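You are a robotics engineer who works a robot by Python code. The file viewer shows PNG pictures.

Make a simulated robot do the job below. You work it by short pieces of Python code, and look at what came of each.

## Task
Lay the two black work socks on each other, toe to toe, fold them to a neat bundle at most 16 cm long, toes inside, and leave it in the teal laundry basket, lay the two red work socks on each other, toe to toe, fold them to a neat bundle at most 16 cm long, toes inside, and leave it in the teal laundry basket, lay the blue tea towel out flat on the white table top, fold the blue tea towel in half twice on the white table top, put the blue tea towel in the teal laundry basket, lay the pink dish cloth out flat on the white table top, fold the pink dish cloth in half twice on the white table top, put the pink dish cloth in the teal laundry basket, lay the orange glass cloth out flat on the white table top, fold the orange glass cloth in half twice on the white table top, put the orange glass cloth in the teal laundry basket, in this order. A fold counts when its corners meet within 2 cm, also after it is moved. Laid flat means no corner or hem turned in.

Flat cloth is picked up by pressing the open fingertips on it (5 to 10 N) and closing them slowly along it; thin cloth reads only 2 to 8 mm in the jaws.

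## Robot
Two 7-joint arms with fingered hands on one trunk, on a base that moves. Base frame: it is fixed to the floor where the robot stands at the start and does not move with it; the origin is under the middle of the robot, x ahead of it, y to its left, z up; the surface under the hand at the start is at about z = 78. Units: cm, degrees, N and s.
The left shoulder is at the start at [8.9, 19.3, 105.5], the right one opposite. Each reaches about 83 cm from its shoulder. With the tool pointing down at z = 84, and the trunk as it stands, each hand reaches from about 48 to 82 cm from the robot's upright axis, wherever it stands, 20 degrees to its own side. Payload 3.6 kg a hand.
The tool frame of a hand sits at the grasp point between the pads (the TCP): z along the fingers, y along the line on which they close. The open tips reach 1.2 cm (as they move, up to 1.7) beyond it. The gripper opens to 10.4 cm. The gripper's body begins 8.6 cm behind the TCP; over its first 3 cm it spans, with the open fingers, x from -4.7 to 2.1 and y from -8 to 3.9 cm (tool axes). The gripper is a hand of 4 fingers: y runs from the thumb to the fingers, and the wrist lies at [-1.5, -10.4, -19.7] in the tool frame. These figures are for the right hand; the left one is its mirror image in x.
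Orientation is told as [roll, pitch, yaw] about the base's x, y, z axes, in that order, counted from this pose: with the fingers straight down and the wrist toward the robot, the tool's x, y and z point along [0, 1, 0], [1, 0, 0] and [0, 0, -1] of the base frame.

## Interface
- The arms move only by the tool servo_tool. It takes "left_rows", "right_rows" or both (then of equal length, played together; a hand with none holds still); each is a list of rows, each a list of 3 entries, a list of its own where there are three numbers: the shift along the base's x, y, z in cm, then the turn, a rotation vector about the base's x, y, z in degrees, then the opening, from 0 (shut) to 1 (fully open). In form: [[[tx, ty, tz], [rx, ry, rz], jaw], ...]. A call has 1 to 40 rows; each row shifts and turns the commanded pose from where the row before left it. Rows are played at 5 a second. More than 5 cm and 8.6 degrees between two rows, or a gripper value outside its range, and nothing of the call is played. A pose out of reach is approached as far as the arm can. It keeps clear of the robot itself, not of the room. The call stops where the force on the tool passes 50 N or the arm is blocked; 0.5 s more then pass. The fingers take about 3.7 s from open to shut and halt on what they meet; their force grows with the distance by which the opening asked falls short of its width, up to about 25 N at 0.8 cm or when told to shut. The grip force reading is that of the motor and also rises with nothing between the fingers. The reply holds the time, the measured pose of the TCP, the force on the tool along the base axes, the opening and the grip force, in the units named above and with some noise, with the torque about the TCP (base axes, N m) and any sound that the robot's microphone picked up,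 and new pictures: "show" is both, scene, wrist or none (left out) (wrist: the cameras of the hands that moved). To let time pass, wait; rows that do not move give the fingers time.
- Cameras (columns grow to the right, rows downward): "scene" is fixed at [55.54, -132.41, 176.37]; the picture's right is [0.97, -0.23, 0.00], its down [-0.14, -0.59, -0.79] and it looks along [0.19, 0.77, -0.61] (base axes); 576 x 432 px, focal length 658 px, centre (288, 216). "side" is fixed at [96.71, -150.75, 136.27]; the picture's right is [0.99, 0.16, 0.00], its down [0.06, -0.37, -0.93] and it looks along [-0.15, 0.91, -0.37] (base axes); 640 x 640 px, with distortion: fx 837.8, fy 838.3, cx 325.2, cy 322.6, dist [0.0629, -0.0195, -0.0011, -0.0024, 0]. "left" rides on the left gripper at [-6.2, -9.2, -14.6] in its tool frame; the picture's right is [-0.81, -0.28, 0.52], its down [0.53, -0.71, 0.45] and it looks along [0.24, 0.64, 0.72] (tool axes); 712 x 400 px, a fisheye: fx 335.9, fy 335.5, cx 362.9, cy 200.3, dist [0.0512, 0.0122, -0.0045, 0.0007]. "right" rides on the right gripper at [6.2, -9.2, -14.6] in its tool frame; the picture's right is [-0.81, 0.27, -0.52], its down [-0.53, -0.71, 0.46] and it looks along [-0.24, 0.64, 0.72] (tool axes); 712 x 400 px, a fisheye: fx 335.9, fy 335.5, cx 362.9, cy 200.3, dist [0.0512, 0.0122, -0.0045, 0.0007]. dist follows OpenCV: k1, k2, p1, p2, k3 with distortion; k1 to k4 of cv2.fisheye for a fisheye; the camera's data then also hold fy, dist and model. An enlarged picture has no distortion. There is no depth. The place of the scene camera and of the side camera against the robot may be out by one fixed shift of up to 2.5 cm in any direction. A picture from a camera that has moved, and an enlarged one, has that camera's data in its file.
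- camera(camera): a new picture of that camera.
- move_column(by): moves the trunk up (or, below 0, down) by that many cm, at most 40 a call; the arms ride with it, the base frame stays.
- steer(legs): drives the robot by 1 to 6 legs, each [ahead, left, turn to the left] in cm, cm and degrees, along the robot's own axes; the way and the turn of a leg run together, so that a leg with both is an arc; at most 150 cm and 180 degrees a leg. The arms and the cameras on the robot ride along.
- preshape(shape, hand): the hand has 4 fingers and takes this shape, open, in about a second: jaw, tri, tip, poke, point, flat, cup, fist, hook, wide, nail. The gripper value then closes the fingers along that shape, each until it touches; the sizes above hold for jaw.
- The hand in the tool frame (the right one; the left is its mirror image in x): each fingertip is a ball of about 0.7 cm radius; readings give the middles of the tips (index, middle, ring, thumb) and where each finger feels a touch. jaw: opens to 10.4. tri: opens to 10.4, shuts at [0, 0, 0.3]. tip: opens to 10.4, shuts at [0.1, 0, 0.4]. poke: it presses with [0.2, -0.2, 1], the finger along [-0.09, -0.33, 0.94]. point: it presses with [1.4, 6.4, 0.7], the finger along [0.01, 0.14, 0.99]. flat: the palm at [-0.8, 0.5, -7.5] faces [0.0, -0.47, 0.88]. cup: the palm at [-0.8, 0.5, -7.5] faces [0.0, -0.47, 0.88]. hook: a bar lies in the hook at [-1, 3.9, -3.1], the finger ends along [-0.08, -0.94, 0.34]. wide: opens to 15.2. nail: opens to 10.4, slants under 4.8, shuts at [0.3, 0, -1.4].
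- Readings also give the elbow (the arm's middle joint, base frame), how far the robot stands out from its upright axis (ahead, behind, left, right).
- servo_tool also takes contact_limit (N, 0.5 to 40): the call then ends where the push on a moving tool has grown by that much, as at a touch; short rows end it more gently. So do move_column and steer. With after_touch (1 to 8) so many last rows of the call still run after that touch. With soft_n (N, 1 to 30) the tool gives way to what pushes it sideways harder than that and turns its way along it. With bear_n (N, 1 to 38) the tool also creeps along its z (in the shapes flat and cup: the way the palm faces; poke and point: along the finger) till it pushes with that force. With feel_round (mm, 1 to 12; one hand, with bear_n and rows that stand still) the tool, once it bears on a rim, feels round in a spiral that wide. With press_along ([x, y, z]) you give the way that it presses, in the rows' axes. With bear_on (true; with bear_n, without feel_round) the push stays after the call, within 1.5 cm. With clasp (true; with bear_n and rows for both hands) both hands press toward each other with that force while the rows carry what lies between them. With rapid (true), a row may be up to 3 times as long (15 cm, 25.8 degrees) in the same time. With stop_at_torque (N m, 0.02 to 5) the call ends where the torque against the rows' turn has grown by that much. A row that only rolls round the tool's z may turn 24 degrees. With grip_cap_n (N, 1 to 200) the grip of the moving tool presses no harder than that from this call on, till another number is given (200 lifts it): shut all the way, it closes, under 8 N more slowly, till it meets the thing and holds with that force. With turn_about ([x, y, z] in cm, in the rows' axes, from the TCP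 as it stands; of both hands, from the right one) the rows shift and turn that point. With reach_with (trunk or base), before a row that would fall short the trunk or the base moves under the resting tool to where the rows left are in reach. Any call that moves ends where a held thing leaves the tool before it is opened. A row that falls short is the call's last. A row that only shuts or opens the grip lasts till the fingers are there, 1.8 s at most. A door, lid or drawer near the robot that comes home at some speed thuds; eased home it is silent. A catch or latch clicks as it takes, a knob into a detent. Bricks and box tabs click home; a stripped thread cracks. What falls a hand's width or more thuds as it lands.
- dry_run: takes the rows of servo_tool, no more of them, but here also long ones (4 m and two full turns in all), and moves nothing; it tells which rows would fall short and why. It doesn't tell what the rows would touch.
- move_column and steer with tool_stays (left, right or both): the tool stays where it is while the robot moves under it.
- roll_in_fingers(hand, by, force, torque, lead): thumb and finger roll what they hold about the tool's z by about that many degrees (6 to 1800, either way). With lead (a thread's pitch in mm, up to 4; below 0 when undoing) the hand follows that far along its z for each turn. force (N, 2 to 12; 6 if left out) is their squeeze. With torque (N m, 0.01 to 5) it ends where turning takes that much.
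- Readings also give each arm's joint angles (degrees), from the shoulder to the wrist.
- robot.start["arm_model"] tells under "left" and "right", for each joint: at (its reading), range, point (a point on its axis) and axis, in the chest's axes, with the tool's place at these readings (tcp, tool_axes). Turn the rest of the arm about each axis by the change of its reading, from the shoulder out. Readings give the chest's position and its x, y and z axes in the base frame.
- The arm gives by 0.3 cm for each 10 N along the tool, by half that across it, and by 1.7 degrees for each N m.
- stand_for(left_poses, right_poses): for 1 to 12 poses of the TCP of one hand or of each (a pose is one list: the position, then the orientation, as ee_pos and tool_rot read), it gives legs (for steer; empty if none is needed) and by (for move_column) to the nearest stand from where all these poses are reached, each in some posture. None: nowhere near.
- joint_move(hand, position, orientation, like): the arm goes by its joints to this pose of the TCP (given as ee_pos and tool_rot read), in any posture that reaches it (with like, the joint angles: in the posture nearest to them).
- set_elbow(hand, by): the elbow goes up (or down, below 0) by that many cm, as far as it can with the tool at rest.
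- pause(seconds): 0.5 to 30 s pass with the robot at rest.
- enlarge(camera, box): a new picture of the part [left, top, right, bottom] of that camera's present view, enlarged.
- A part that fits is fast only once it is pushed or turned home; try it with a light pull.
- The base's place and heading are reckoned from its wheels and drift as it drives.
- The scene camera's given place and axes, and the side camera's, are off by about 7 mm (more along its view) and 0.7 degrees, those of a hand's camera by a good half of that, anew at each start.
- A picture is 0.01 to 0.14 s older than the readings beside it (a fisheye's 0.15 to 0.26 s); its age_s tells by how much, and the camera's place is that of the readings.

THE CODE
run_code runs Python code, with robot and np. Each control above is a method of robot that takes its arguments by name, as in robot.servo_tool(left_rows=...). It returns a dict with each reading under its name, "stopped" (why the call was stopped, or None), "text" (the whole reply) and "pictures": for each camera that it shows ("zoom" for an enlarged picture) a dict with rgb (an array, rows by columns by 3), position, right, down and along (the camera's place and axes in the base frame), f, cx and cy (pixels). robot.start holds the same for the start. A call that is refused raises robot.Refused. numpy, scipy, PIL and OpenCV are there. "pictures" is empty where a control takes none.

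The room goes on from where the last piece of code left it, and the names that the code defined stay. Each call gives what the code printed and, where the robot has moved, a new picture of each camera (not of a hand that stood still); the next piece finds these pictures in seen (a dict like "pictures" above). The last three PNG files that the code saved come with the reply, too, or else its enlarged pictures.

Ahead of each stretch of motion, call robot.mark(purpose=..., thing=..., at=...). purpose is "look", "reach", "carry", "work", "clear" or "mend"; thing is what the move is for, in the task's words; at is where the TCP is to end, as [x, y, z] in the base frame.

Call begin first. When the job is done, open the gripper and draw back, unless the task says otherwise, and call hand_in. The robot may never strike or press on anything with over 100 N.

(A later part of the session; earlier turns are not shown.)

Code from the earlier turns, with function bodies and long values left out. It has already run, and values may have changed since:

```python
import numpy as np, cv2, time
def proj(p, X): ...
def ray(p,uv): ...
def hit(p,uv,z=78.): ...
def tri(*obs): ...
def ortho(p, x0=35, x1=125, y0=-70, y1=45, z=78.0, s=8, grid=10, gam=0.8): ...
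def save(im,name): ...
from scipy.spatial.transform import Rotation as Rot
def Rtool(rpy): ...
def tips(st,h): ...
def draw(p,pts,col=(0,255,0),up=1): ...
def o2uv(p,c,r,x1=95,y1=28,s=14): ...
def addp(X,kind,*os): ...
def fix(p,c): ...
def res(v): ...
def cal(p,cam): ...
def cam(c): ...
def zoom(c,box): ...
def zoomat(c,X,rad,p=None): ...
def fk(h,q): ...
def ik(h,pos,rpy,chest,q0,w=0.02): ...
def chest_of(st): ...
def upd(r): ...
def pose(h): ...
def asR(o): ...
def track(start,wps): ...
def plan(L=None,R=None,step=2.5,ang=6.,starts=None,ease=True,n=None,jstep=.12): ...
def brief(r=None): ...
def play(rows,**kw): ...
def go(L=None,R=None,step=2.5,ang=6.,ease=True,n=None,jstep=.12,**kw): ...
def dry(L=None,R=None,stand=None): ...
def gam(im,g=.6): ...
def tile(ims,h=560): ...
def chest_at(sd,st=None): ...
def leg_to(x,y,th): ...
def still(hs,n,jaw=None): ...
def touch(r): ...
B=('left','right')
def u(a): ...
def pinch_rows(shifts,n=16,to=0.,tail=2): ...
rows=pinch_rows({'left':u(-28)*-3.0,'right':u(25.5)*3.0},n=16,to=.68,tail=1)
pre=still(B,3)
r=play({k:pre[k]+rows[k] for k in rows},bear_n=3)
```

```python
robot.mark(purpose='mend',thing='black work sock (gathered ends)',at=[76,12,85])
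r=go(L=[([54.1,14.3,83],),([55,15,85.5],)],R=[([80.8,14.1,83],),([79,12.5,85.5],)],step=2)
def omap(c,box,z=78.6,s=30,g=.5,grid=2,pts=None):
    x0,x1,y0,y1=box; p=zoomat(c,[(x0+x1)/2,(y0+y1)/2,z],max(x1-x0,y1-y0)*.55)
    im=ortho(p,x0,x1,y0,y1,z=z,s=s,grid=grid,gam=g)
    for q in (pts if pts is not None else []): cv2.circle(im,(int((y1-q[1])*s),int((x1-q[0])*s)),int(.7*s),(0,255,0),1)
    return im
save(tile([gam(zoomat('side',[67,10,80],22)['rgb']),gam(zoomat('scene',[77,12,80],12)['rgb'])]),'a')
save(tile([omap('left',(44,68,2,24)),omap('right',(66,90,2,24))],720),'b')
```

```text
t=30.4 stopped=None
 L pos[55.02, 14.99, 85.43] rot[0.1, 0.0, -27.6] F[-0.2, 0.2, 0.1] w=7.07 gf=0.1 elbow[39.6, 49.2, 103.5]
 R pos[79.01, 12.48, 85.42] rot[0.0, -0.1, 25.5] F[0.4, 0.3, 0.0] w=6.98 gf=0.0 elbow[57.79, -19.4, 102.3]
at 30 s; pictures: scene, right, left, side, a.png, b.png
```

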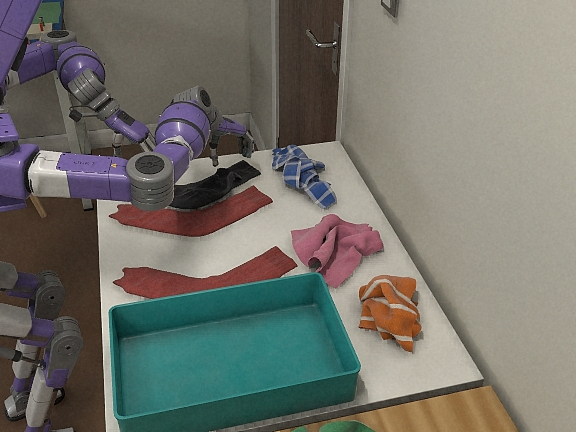

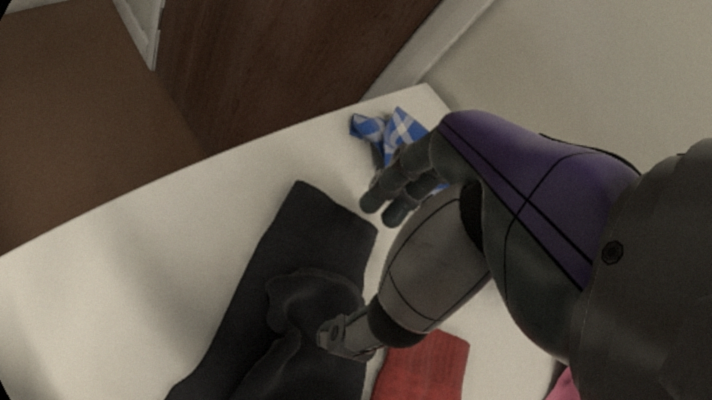

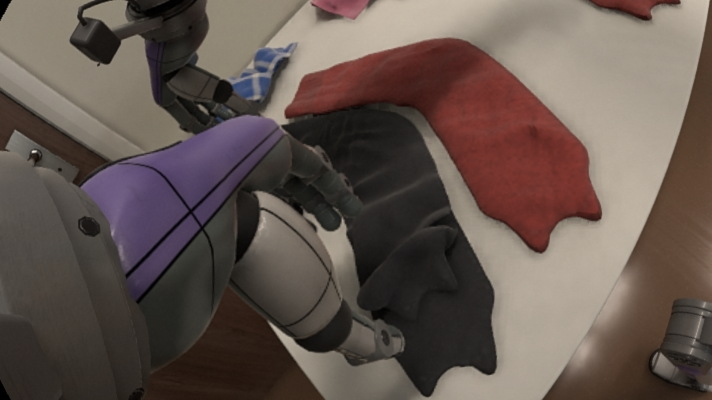

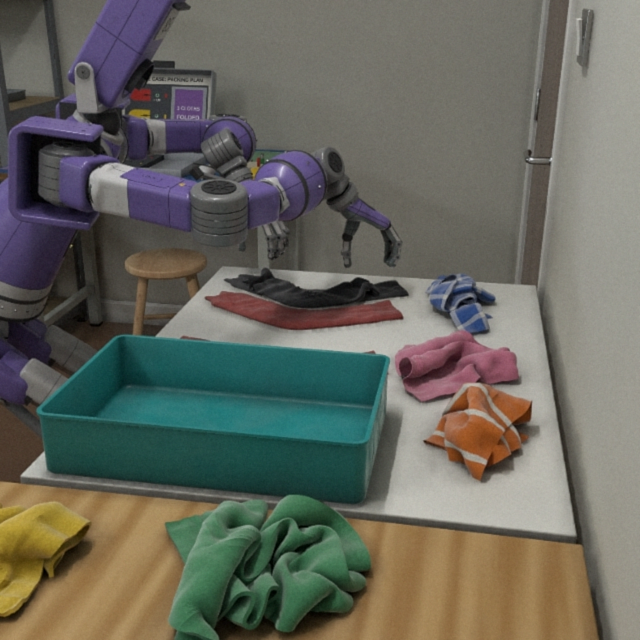

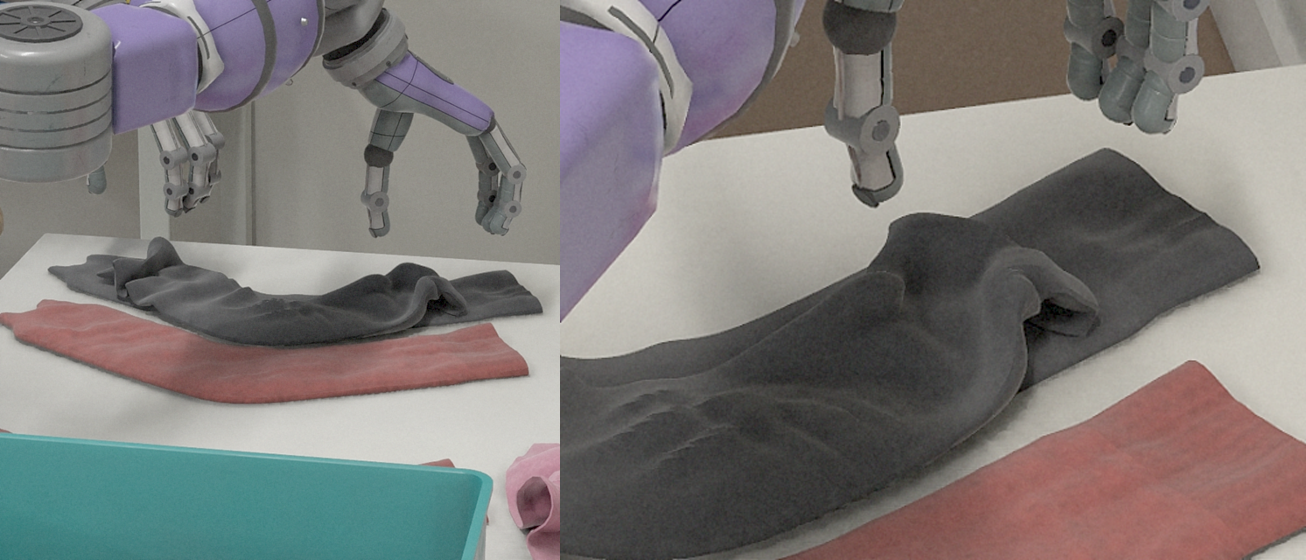

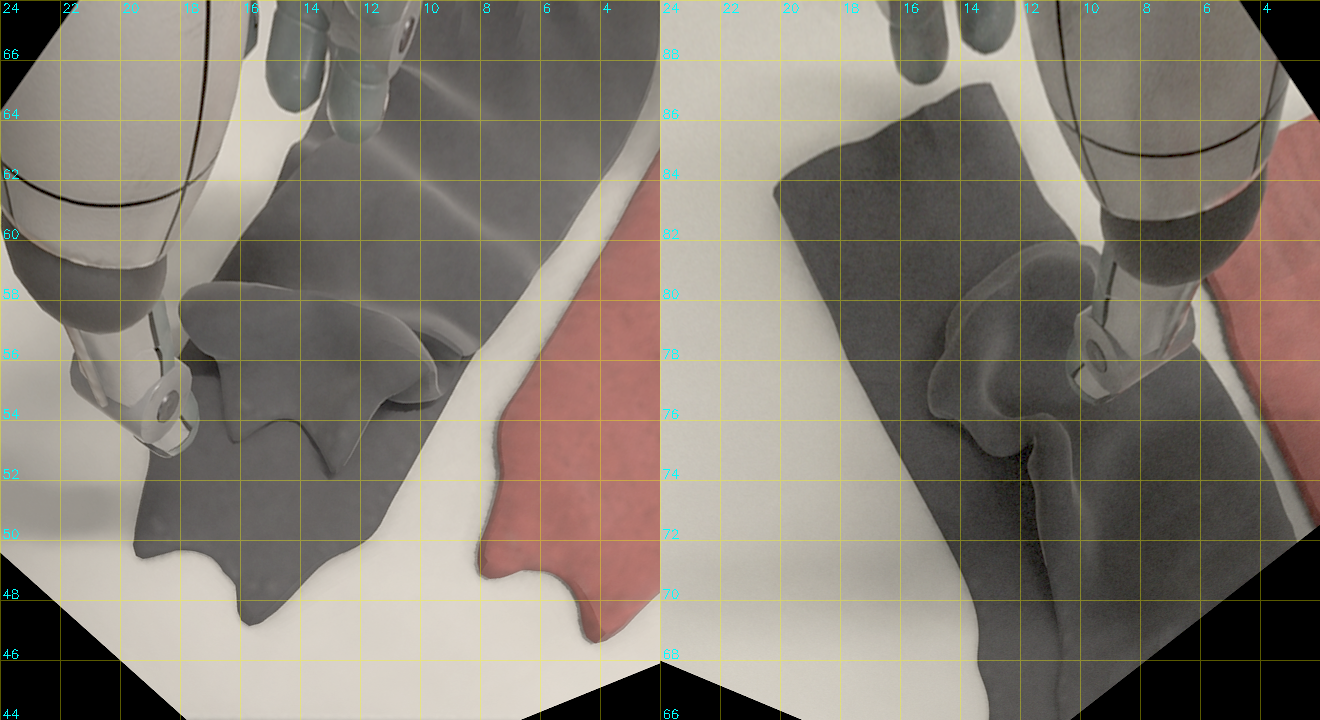

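```python
def stretch(im,lo=1,hi=70):
    g=im.astype(float); v=g.mean(2); a,b=np.percentile(v,[lo,hi]); return (255*np.clip((g-a*.7)/(b*1.3-a*.7),0,1)**.7).astype(np.uint8)
def avgzoom(c,X,rad,n=4):
    p=cam(c); zs=[zoomat(c,X,rad,p) for _ in range(n)]; z=dict(zs[0]); z['rgb']=np.mean([q['rgb'] for q in zs],0).round().astype(np.uint8); return z
A=[avgzoom(c,[78,11,80],6.5) for c in ('scene','side','right')]
save(tile([stretch(a['rgb']) for a in A[:2]],700),'a'); save(stretch(A[2]['rgb']),'b')
```

```text
at 30 s; pictures: a.png, b.png
```

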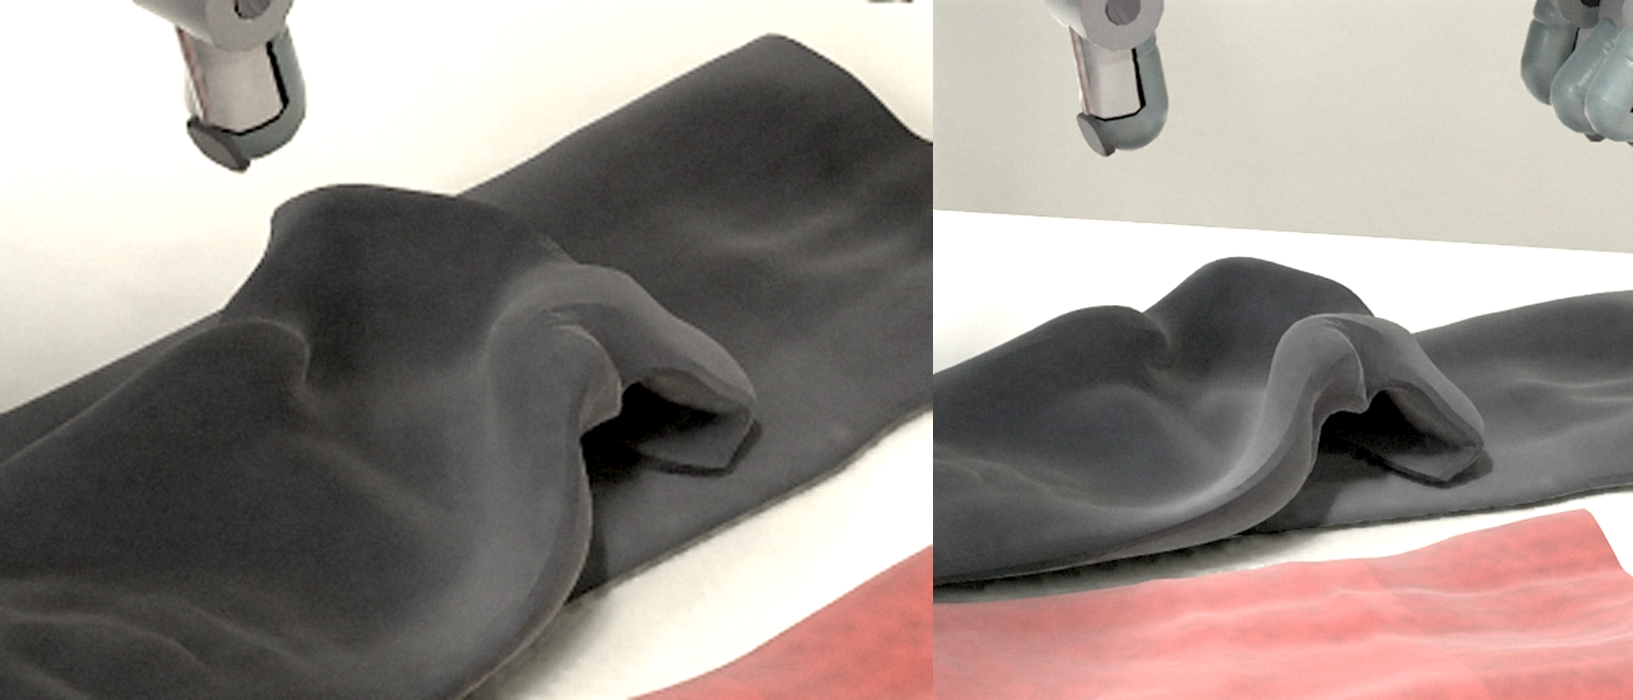

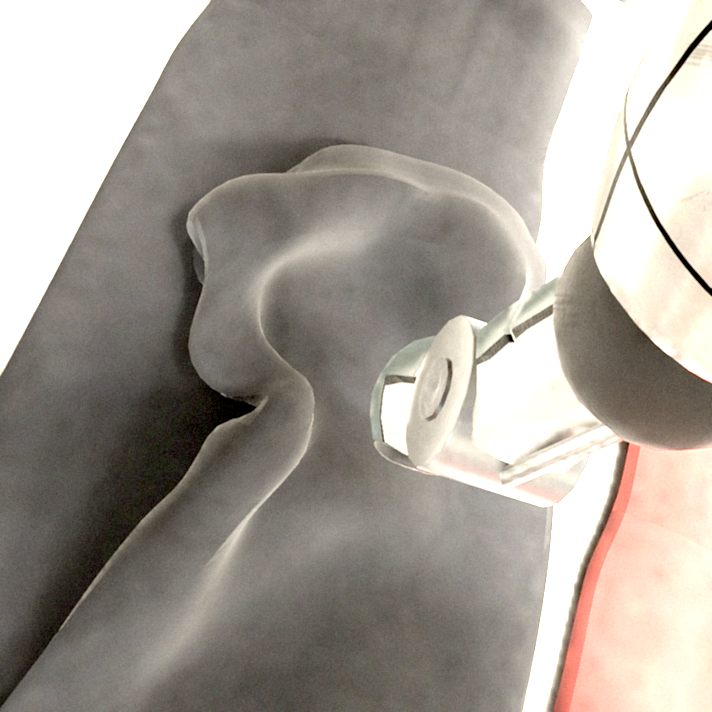

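```python
T=[avgzoom(c,[54,14,79.5],6.5) for c in ('side','left')]
save(tile([stretch(a['rgb']) for a in T],700),'a')
def px(p,xy,h,off=0): k=p['rgb'].shape[0]/h; return ((xy[0]-off)*k,xy[1]*k)
print('corner',tri((A[0],px(A[0],(730,470),700)),(A[1],px(A[1],(1443,482),700,933))))
print('curl',tri((A[0],px(A[0],(755,415),700)),(A[1],px(A[1],(1483,442),700,933))))
print('crest right',tri((A[0],px(A[0],(565,300),700)),(A[1],px(A[1],(1335,322),700,933))))
print('crest left',tri((A[0],px(A[0],(350,186),700)),(A[1],px(A[1],(1240,258),700,933)),(A[2],(215,190))))
print('kink',tri((A[0],px(A[0],(305,350),700)),(A[1],px(A[1],(1160,335),700,933)),(A[2],(290,385))))
```

```text
corner (array([81.24,  9.59, 78.26]), [0.03, 0.03])
curl (array([81.81, 10.19, 78.78]), [0.09, 0.09])
crest right (array([79.15, 10.09, 81.08]), [0.05, 0.05])
crest left (array([76.69, 14.99, 80.28]), [0.35, 0.2, 0.4])
kink (array([75.64, 11.59, 79.95]), [0.15, 0.12, 0.19])
at 30 s; pictures: a.png
```

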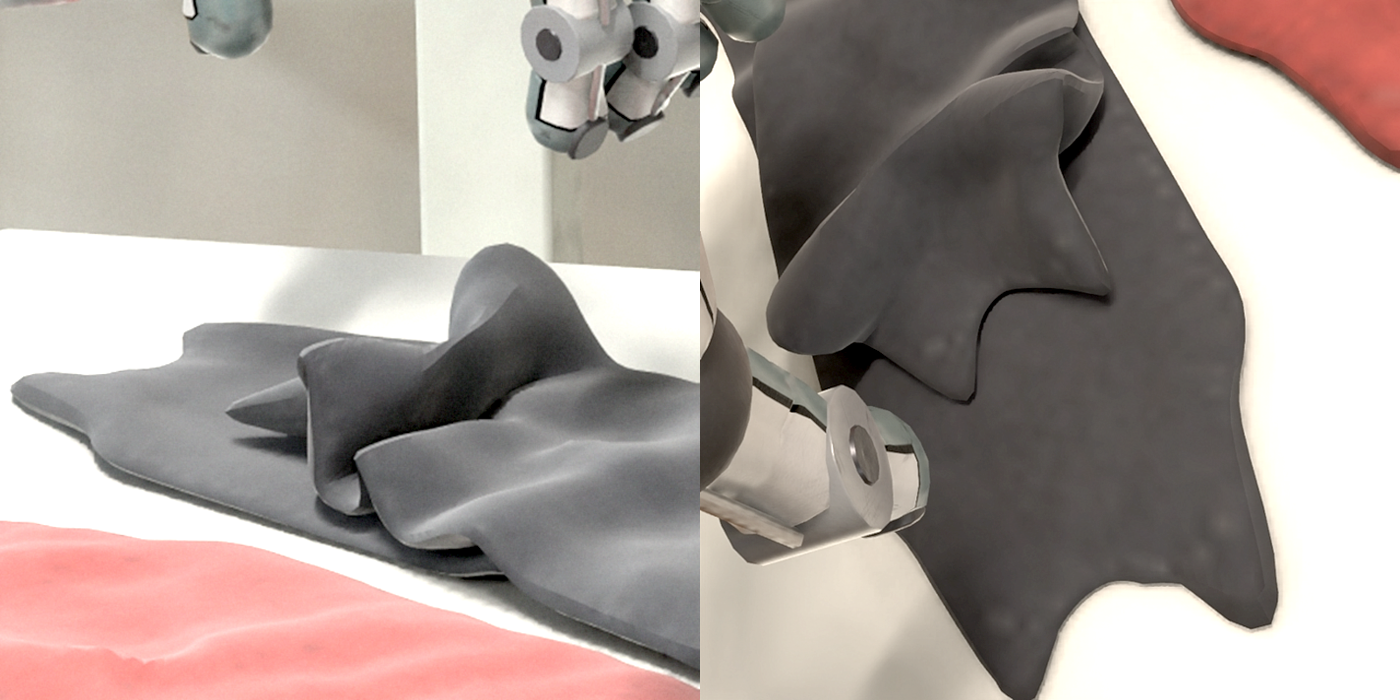

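```python
def tcp_for(tip_world,tip_tool,rpy): return np.array(tip_world,float)-Rtool(rpy)@np.array(tip_tool,float)
oL=[0,-8,-45]; th=[0,-5.4,.25]
pL0=tcp_for([54.7,14.1,81.5],th,oL); pL1=tcp_for([54.7,14.1,79.2],th,oL); pL2=tcp_for([50.0,17.3,79.2],th,oL); print(pL0,pL2)
t=dry([(pL0,oL),(pL1,),(pL2,),(pL2,),(pL2,)],[([78.8,11.6,82],),([78.8,11.6,79.9],),([81,13.5,85],[0,-15,26]),([83.5,15,84],[0,-28,26]),([82,14.4,80.3],)]); print(t)
print(Rtool([0,-28,26])[:,2])
if t.startswith('every'):
    robot.mark(purpose='mend',thing='black work sock (curled cuff)',at=[78.8,11.6,79.9])
    r=go(L=[(pL0+[0,0,1.5],oL,.9),(pL0,)],R=[([78.8,11.6,82.5],[0,0,26],.52),([78.8,11.6,79.9],)],step=1.3,ang=4)
    r=play(pinch_rows({'right':[0,0,0]},n=11),grip_cap_n=10); brief(); touch(r)
    save(tile([stretch(avgzoom(c,[78,11,81],7)['rgb']) for c in ('scene','side','right')]),'a')
```

```text
[58.45661388 10.34338612 82.49910176] [53.75661388 13.54338612 80.19910176]
every row is in reach
left fingertips at the last pose, as now bent (base frame): [[56.3, 10.1, 80.4], [57.5, 11.3, 80.4], [58.6, 12.5, 80.8], [50.7, 16.5, 79.3]]
right fingertips at the last pose, as now bent (base frame): [[85.2, 16.6, 81.9], [86.0, 15.1, 81.9], [86.7, 13.5, 82.2], [78.7, 12.8, 78.0]]
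[ 0.42195825  0.20580279 -0.88294759]
t=32.7 stopped=None
 L pos[58.45, 10.32, 82.47] rot[0.2, -8.0, -45.2] F[-0.1, 0.2, 0.3] w=9.41 gf=0.1 elbow[40.4, 47.9, 100.5]
 R pos[78.83, 11.59, 79.82] rot[0.0, -0.1, 26.0] F[0.4, -0.1, 0.0] w=5.38 gf=0.0 elbow[57.2, -20.3, 99.8]
t=36.2 stopped=None
 L pos[58.45, 10.32, 82.49] rot[0.2, -8.0, -45.2] F[-0.1, 0.1, 0.3] w=9.41 gf=0.1 elbow[40.4, 47.9, 100.5]
 R pos[78.83, 11.59, 79.88] rot[0.0, -0.1, 26.0] F[0.4, 0.0, 0.3] w=1.13 gf=10.2 elbow[57.2, -20.3, 99.9]
   left_fingertips: [[-0.6, 5.36, 0.43], [1.08, 5.2, 0.37], [2.83, 5.42, -0.02], [0.0, -5.51, 0.33]]
   right_fingertips: [[0.52, 1.04, 0.31], [-1.1, 1.18, 0.31], [-2.7, 0.8, 0.09], [0.06, -0.65, 0.05]]
at 36 s; pictures: scene, right, left, side, a.png
```

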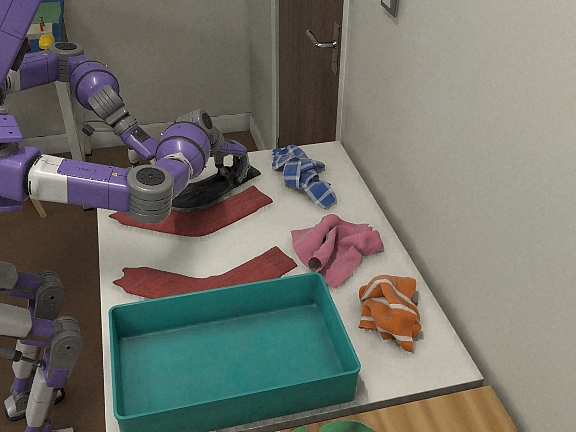

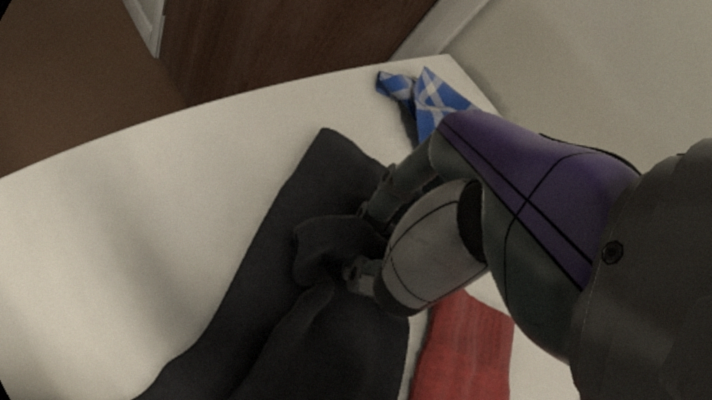

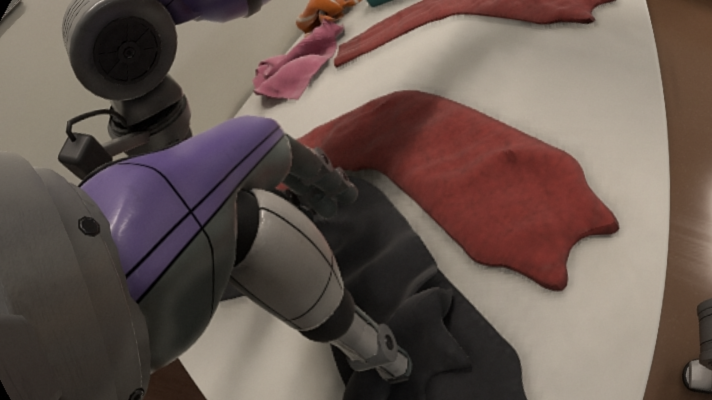

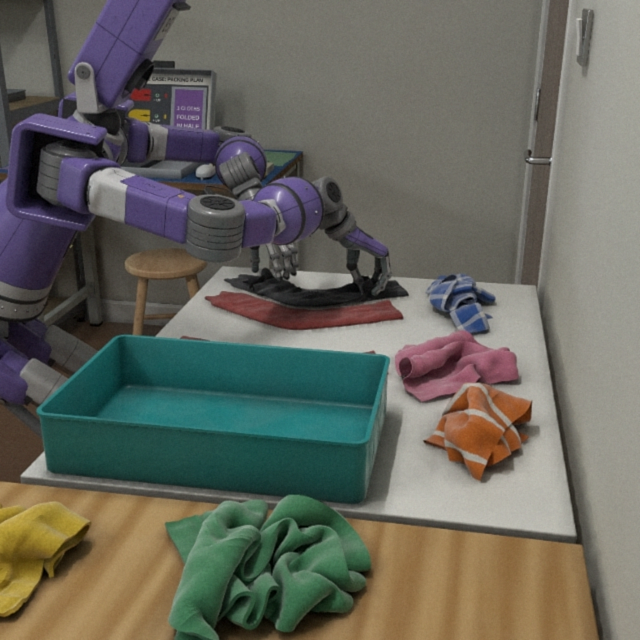

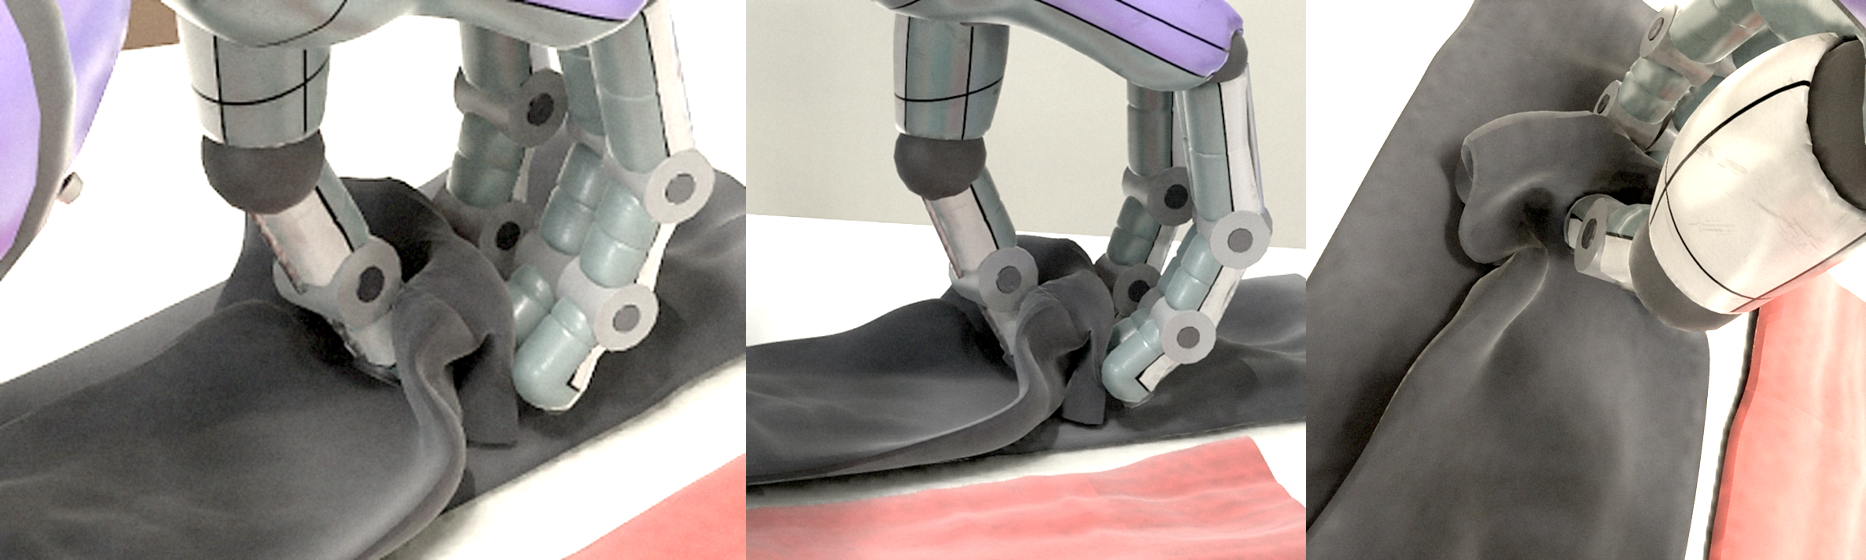

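```python
robot.mark(purpose='mend',thing='black work sock (uncurl the cuff)',at=[80.3,13.6,82.5])
r=go(R=[([79.3,12.3,82],[0,-12,26]),([80.3,13.6,82.5],[0,-32,26])],step=1.5,ang=6)
save(tile([stretch(avgzoom(c,[80,13,81.5],7)['rgb']) for c in ('scene','side','right')]),'a')
```

```text
t=38.1 stopped=None
 L pos[58.21, 10.32, 81.95] rot[0.0, -7.9, -45.1] F[-4.4, 0.1, -10.2] w=9.41 gf=0.0 elbow[40.3, 47.9, 100.2]
 R pos[80.17, 13.61, 82.96] rot[1.9, -28.9, 25.1] F[3.7, -0.9, 11.1] w=0.79 gf=10.4 elbow[54.9, -23.6, 96.0]
at 38 s; pictures: scene, right, left, side, a.png
```

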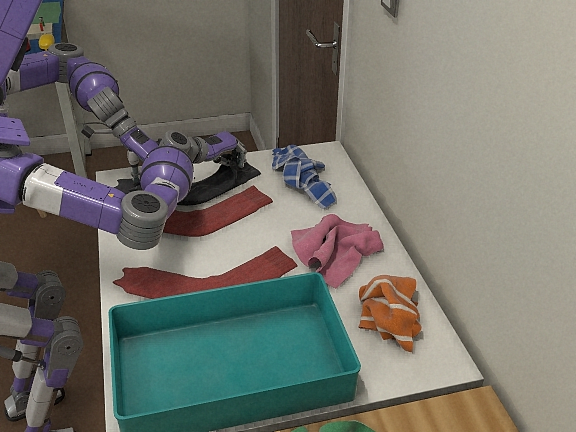

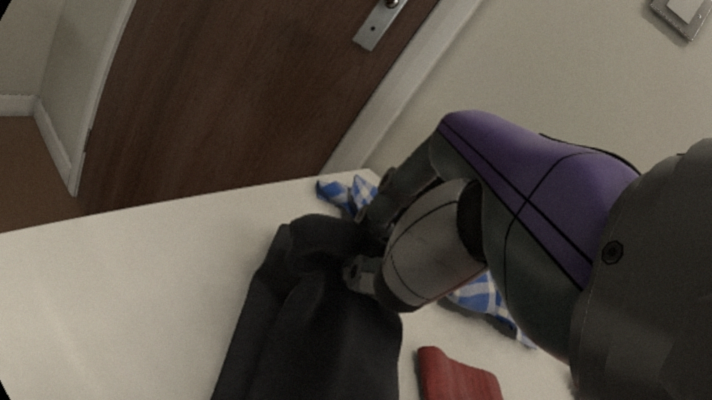

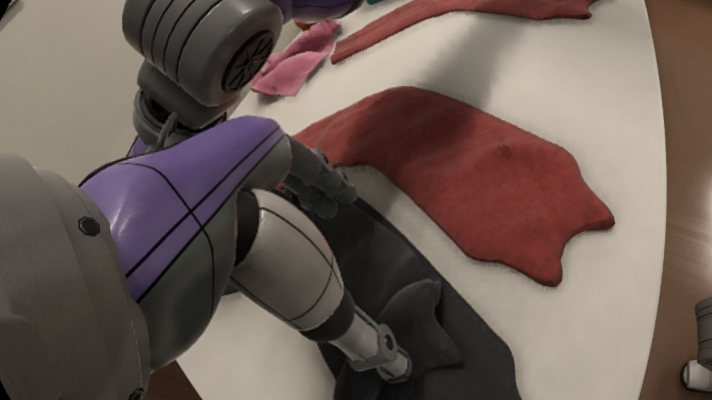

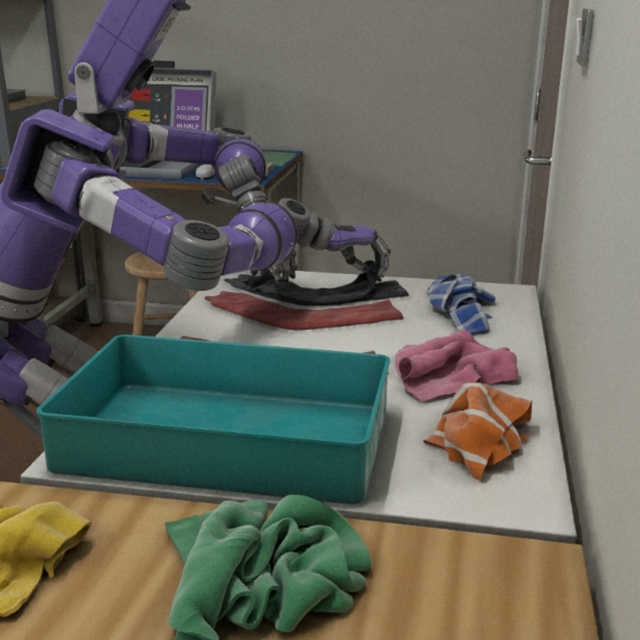

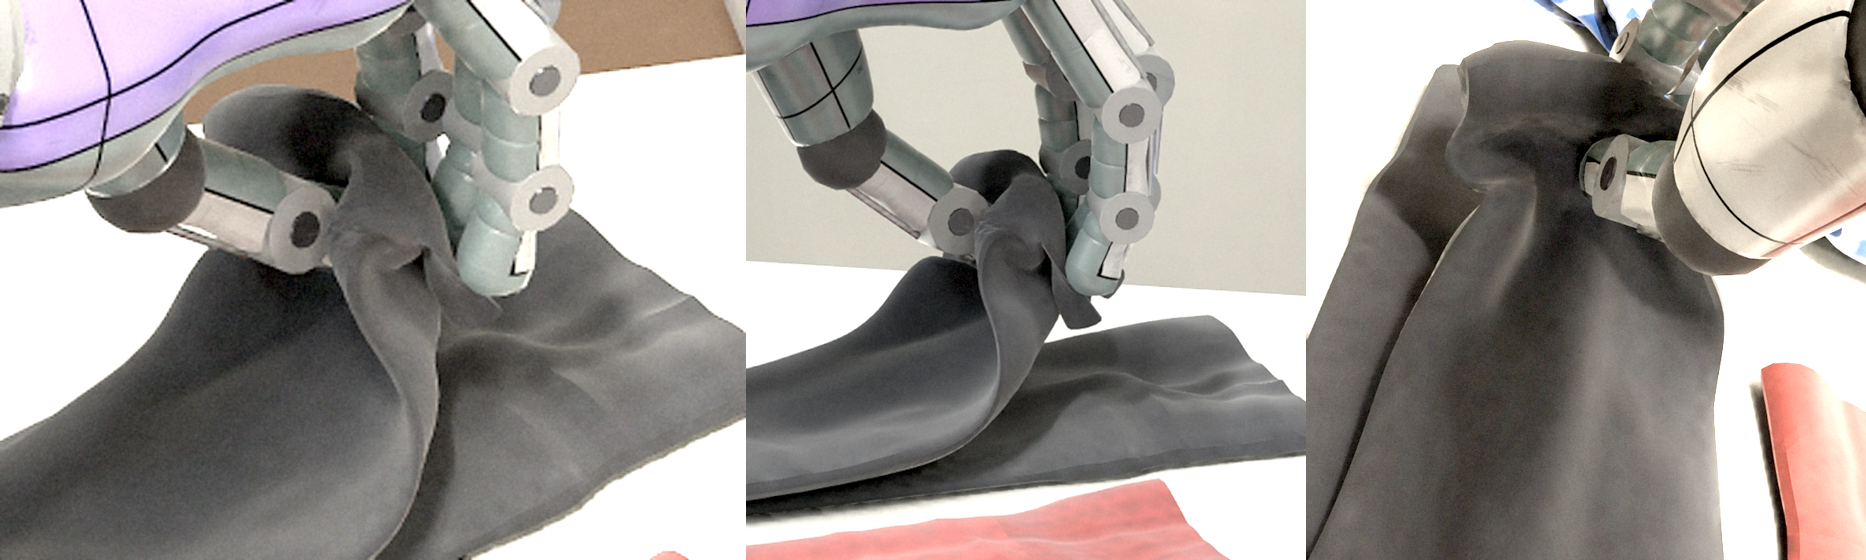

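```python
robot.mark(purpose='mend',thing='left hand clear of the right wrist',at=[54.5,15,83])
r=go(L=[([54.5,15,83],[0,-8,-45])],step=1.8)
A=[avgzoom(c,[80,13,81.5],7) for c in ('scene','side')]
save(tile([stretch(a['rgb']) for a in A],700),'a')
save(gam(zoomat('side',[62,10,90],22)['rgb']),'b')
```

```text
t=39.8 stopped=None
 L pos[54.72, 15.0, 83.6] rot[0.2, -8.1, -45.2] F[0.2, 0.2, 0.3] w=9.41 gf=0.0 elbow[35.6, 52.1, 101.8]
 R pos[80.25, 13.6, 82.48] rot[0.0, -32.3, 26.0] F[-1.5, -1.3, 1.0] w=0.79 gf=9.4 elbow[54.4, -23.7, 95.0]
at 40 s; pictures: scene, right, left, side, a.png, b.png
```

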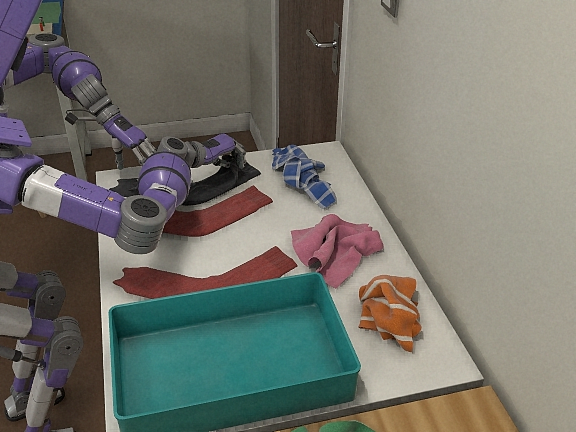

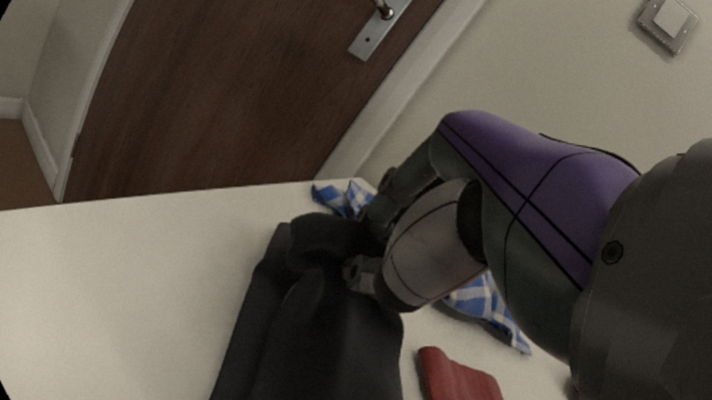

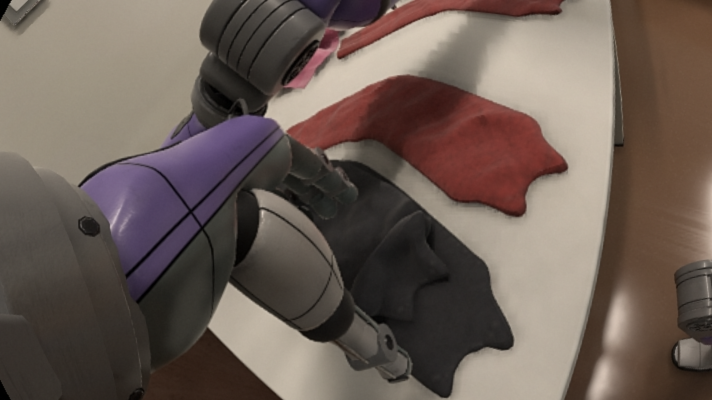

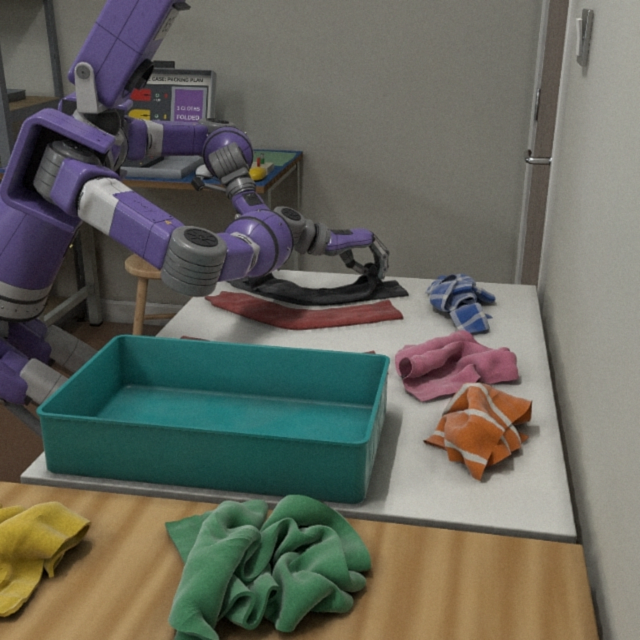

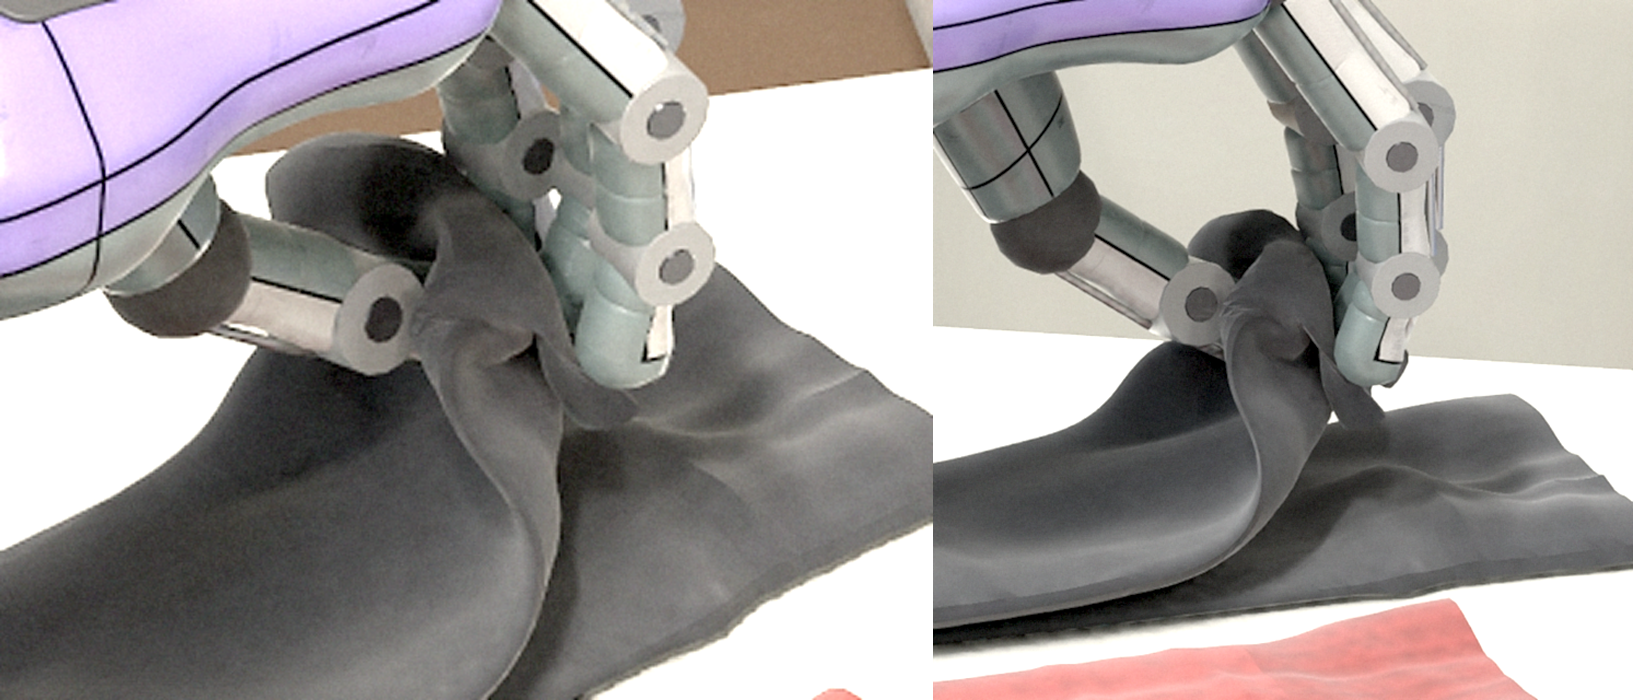

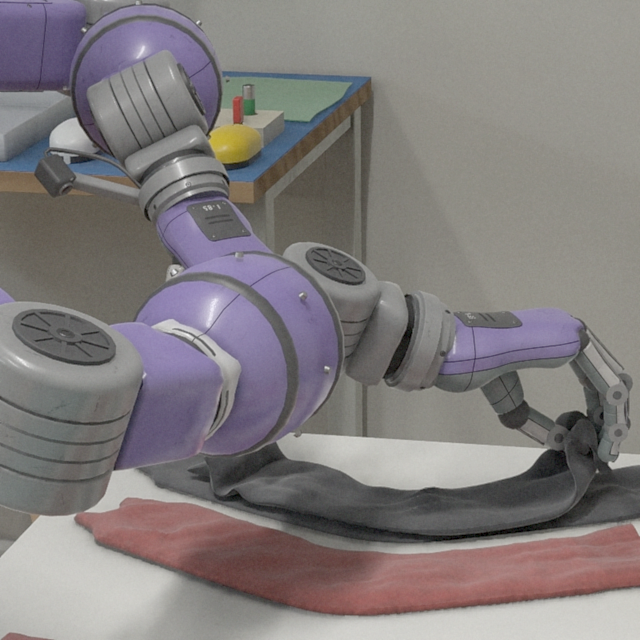

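```python
robot.mark(purpose='mend',thing='black work sock (lay the cuff edge out)',at=[78.3,12.8,79.7])
r=go(R=[([79.9,13.5,80.4],[0,-25,26]),([79.0,13.1,79.85],[0,-10,26]),([78.3,12.8,79.7],[0,9,26])],step=1.0,ang=5,contact_limit=8)
A=[avgzoom(c,[80,13,80.5],7) for c in ('scene','side','right')]
save(tile([stretch(a['rgb']) for a in A],600),'a')
```

```text
t=43.2 stopped=None
 L pos[54.73, 14.99, 83.57] rot[0.2, -8.0, -45.2] F[0.1, 0.0, 0.0] w=9.41 gf=0.0 elbow[35.6, 52.1, 101.8]
 R pos[78.34, 12.83, 79.73] rot[0.1, 9.1, 26.0] F[0.5, 0.7, 1.3] w=0.81 gf=9.8 elbow[58.2, -16.9, 101.0]
at 44 s; pictures: scene, right, side, a.png
```

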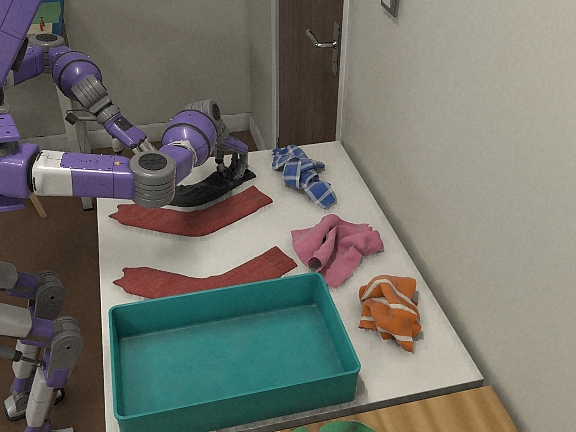

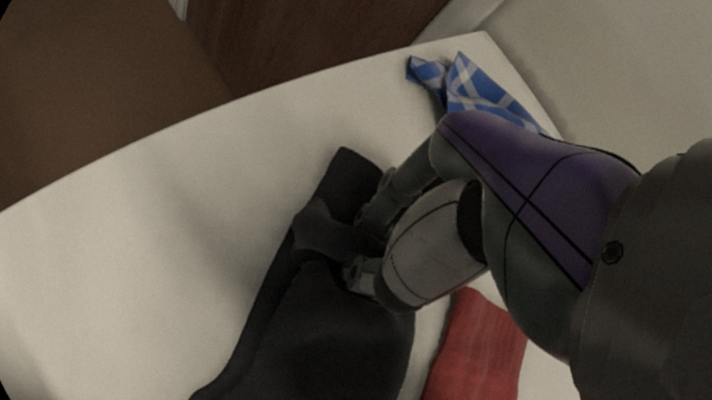

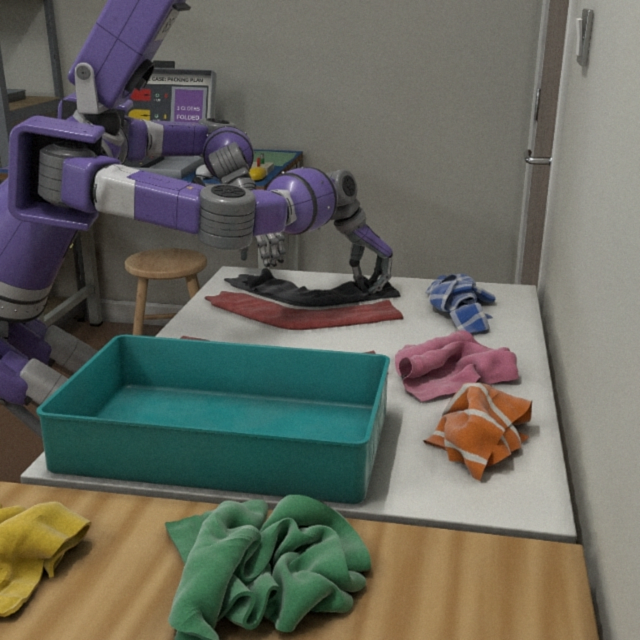

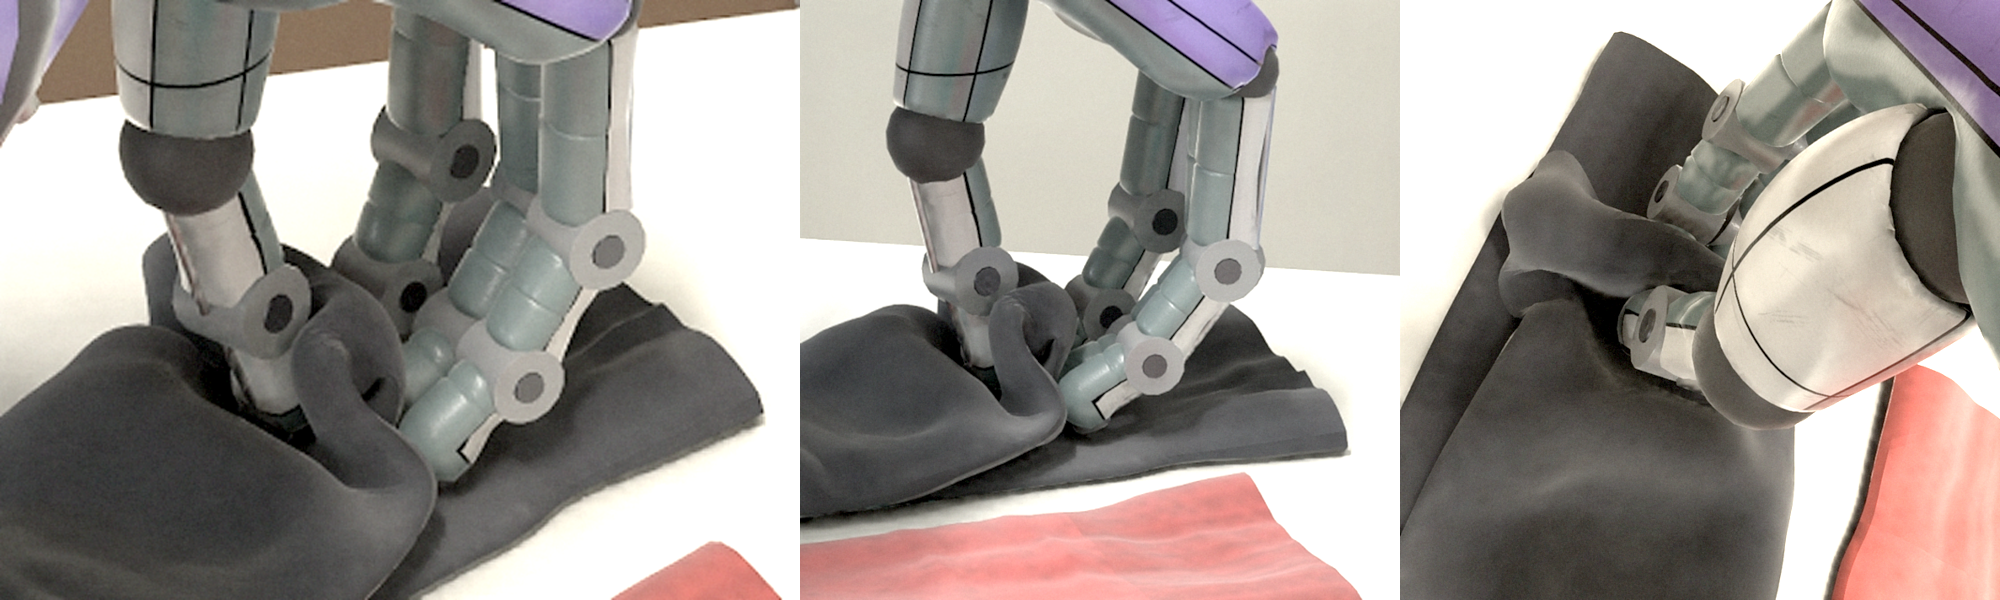

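```python
robot.mark(purpose='mend',thing='black work socks (smooth the cuffs)',at=[80.9,14.1,79.6])
rows=pinch_rows({'right':u(26)*2.8},n=15,to=.62,tail=1)
ax=Rot.from_euler('z',26,degrees=True).apply([0,1,0])
for i in range(1,6): rows['right_rows'][i][1]=[round(float(x),3) for x in ax*-7/5]
r=play({'right_rows':still(['right'],3)['right_rows']+rows['right_rows']},bear_n=4); brief(); touch(r)
A=[avgzoom(c,[80,13,80],8) for c in ('scene','side','right')]
save(tile([stretch(a['rgb']) for a in A],600),'a')
```

```text
t=47.9 stopped=None
 L pos[54.71, 14.99, 83.58] rot[0.2, -8.0, -45.2] F[0.0, 0.0, -0.2] w=9.41 gf=0.1 elbow[35.6, 52.1, 101.8]
 R pos[80.93, 13.94, 79.57] rot[-0.1, 1.9, 25.8] F[0.9, 0.2, 3.9] w=6.59 gf=9.7 elbow[58.1, -16.6, 100.3]
   left_fingertips: [[-0.6, 5.36, 0.43], [1.08, 5.2, 0.37], [2.83, 5.42, -0.02], [0.0, -5.51, 0.33]]
   right_fingertips: [[0.6, 3.83, 0.36], [-1.07, 3.95, 0.3], [-2.72, 3.51, -0.09], [0.06, -3.91, 0.33]]
at 49 s; pictures: scene, right, side, a.png
```

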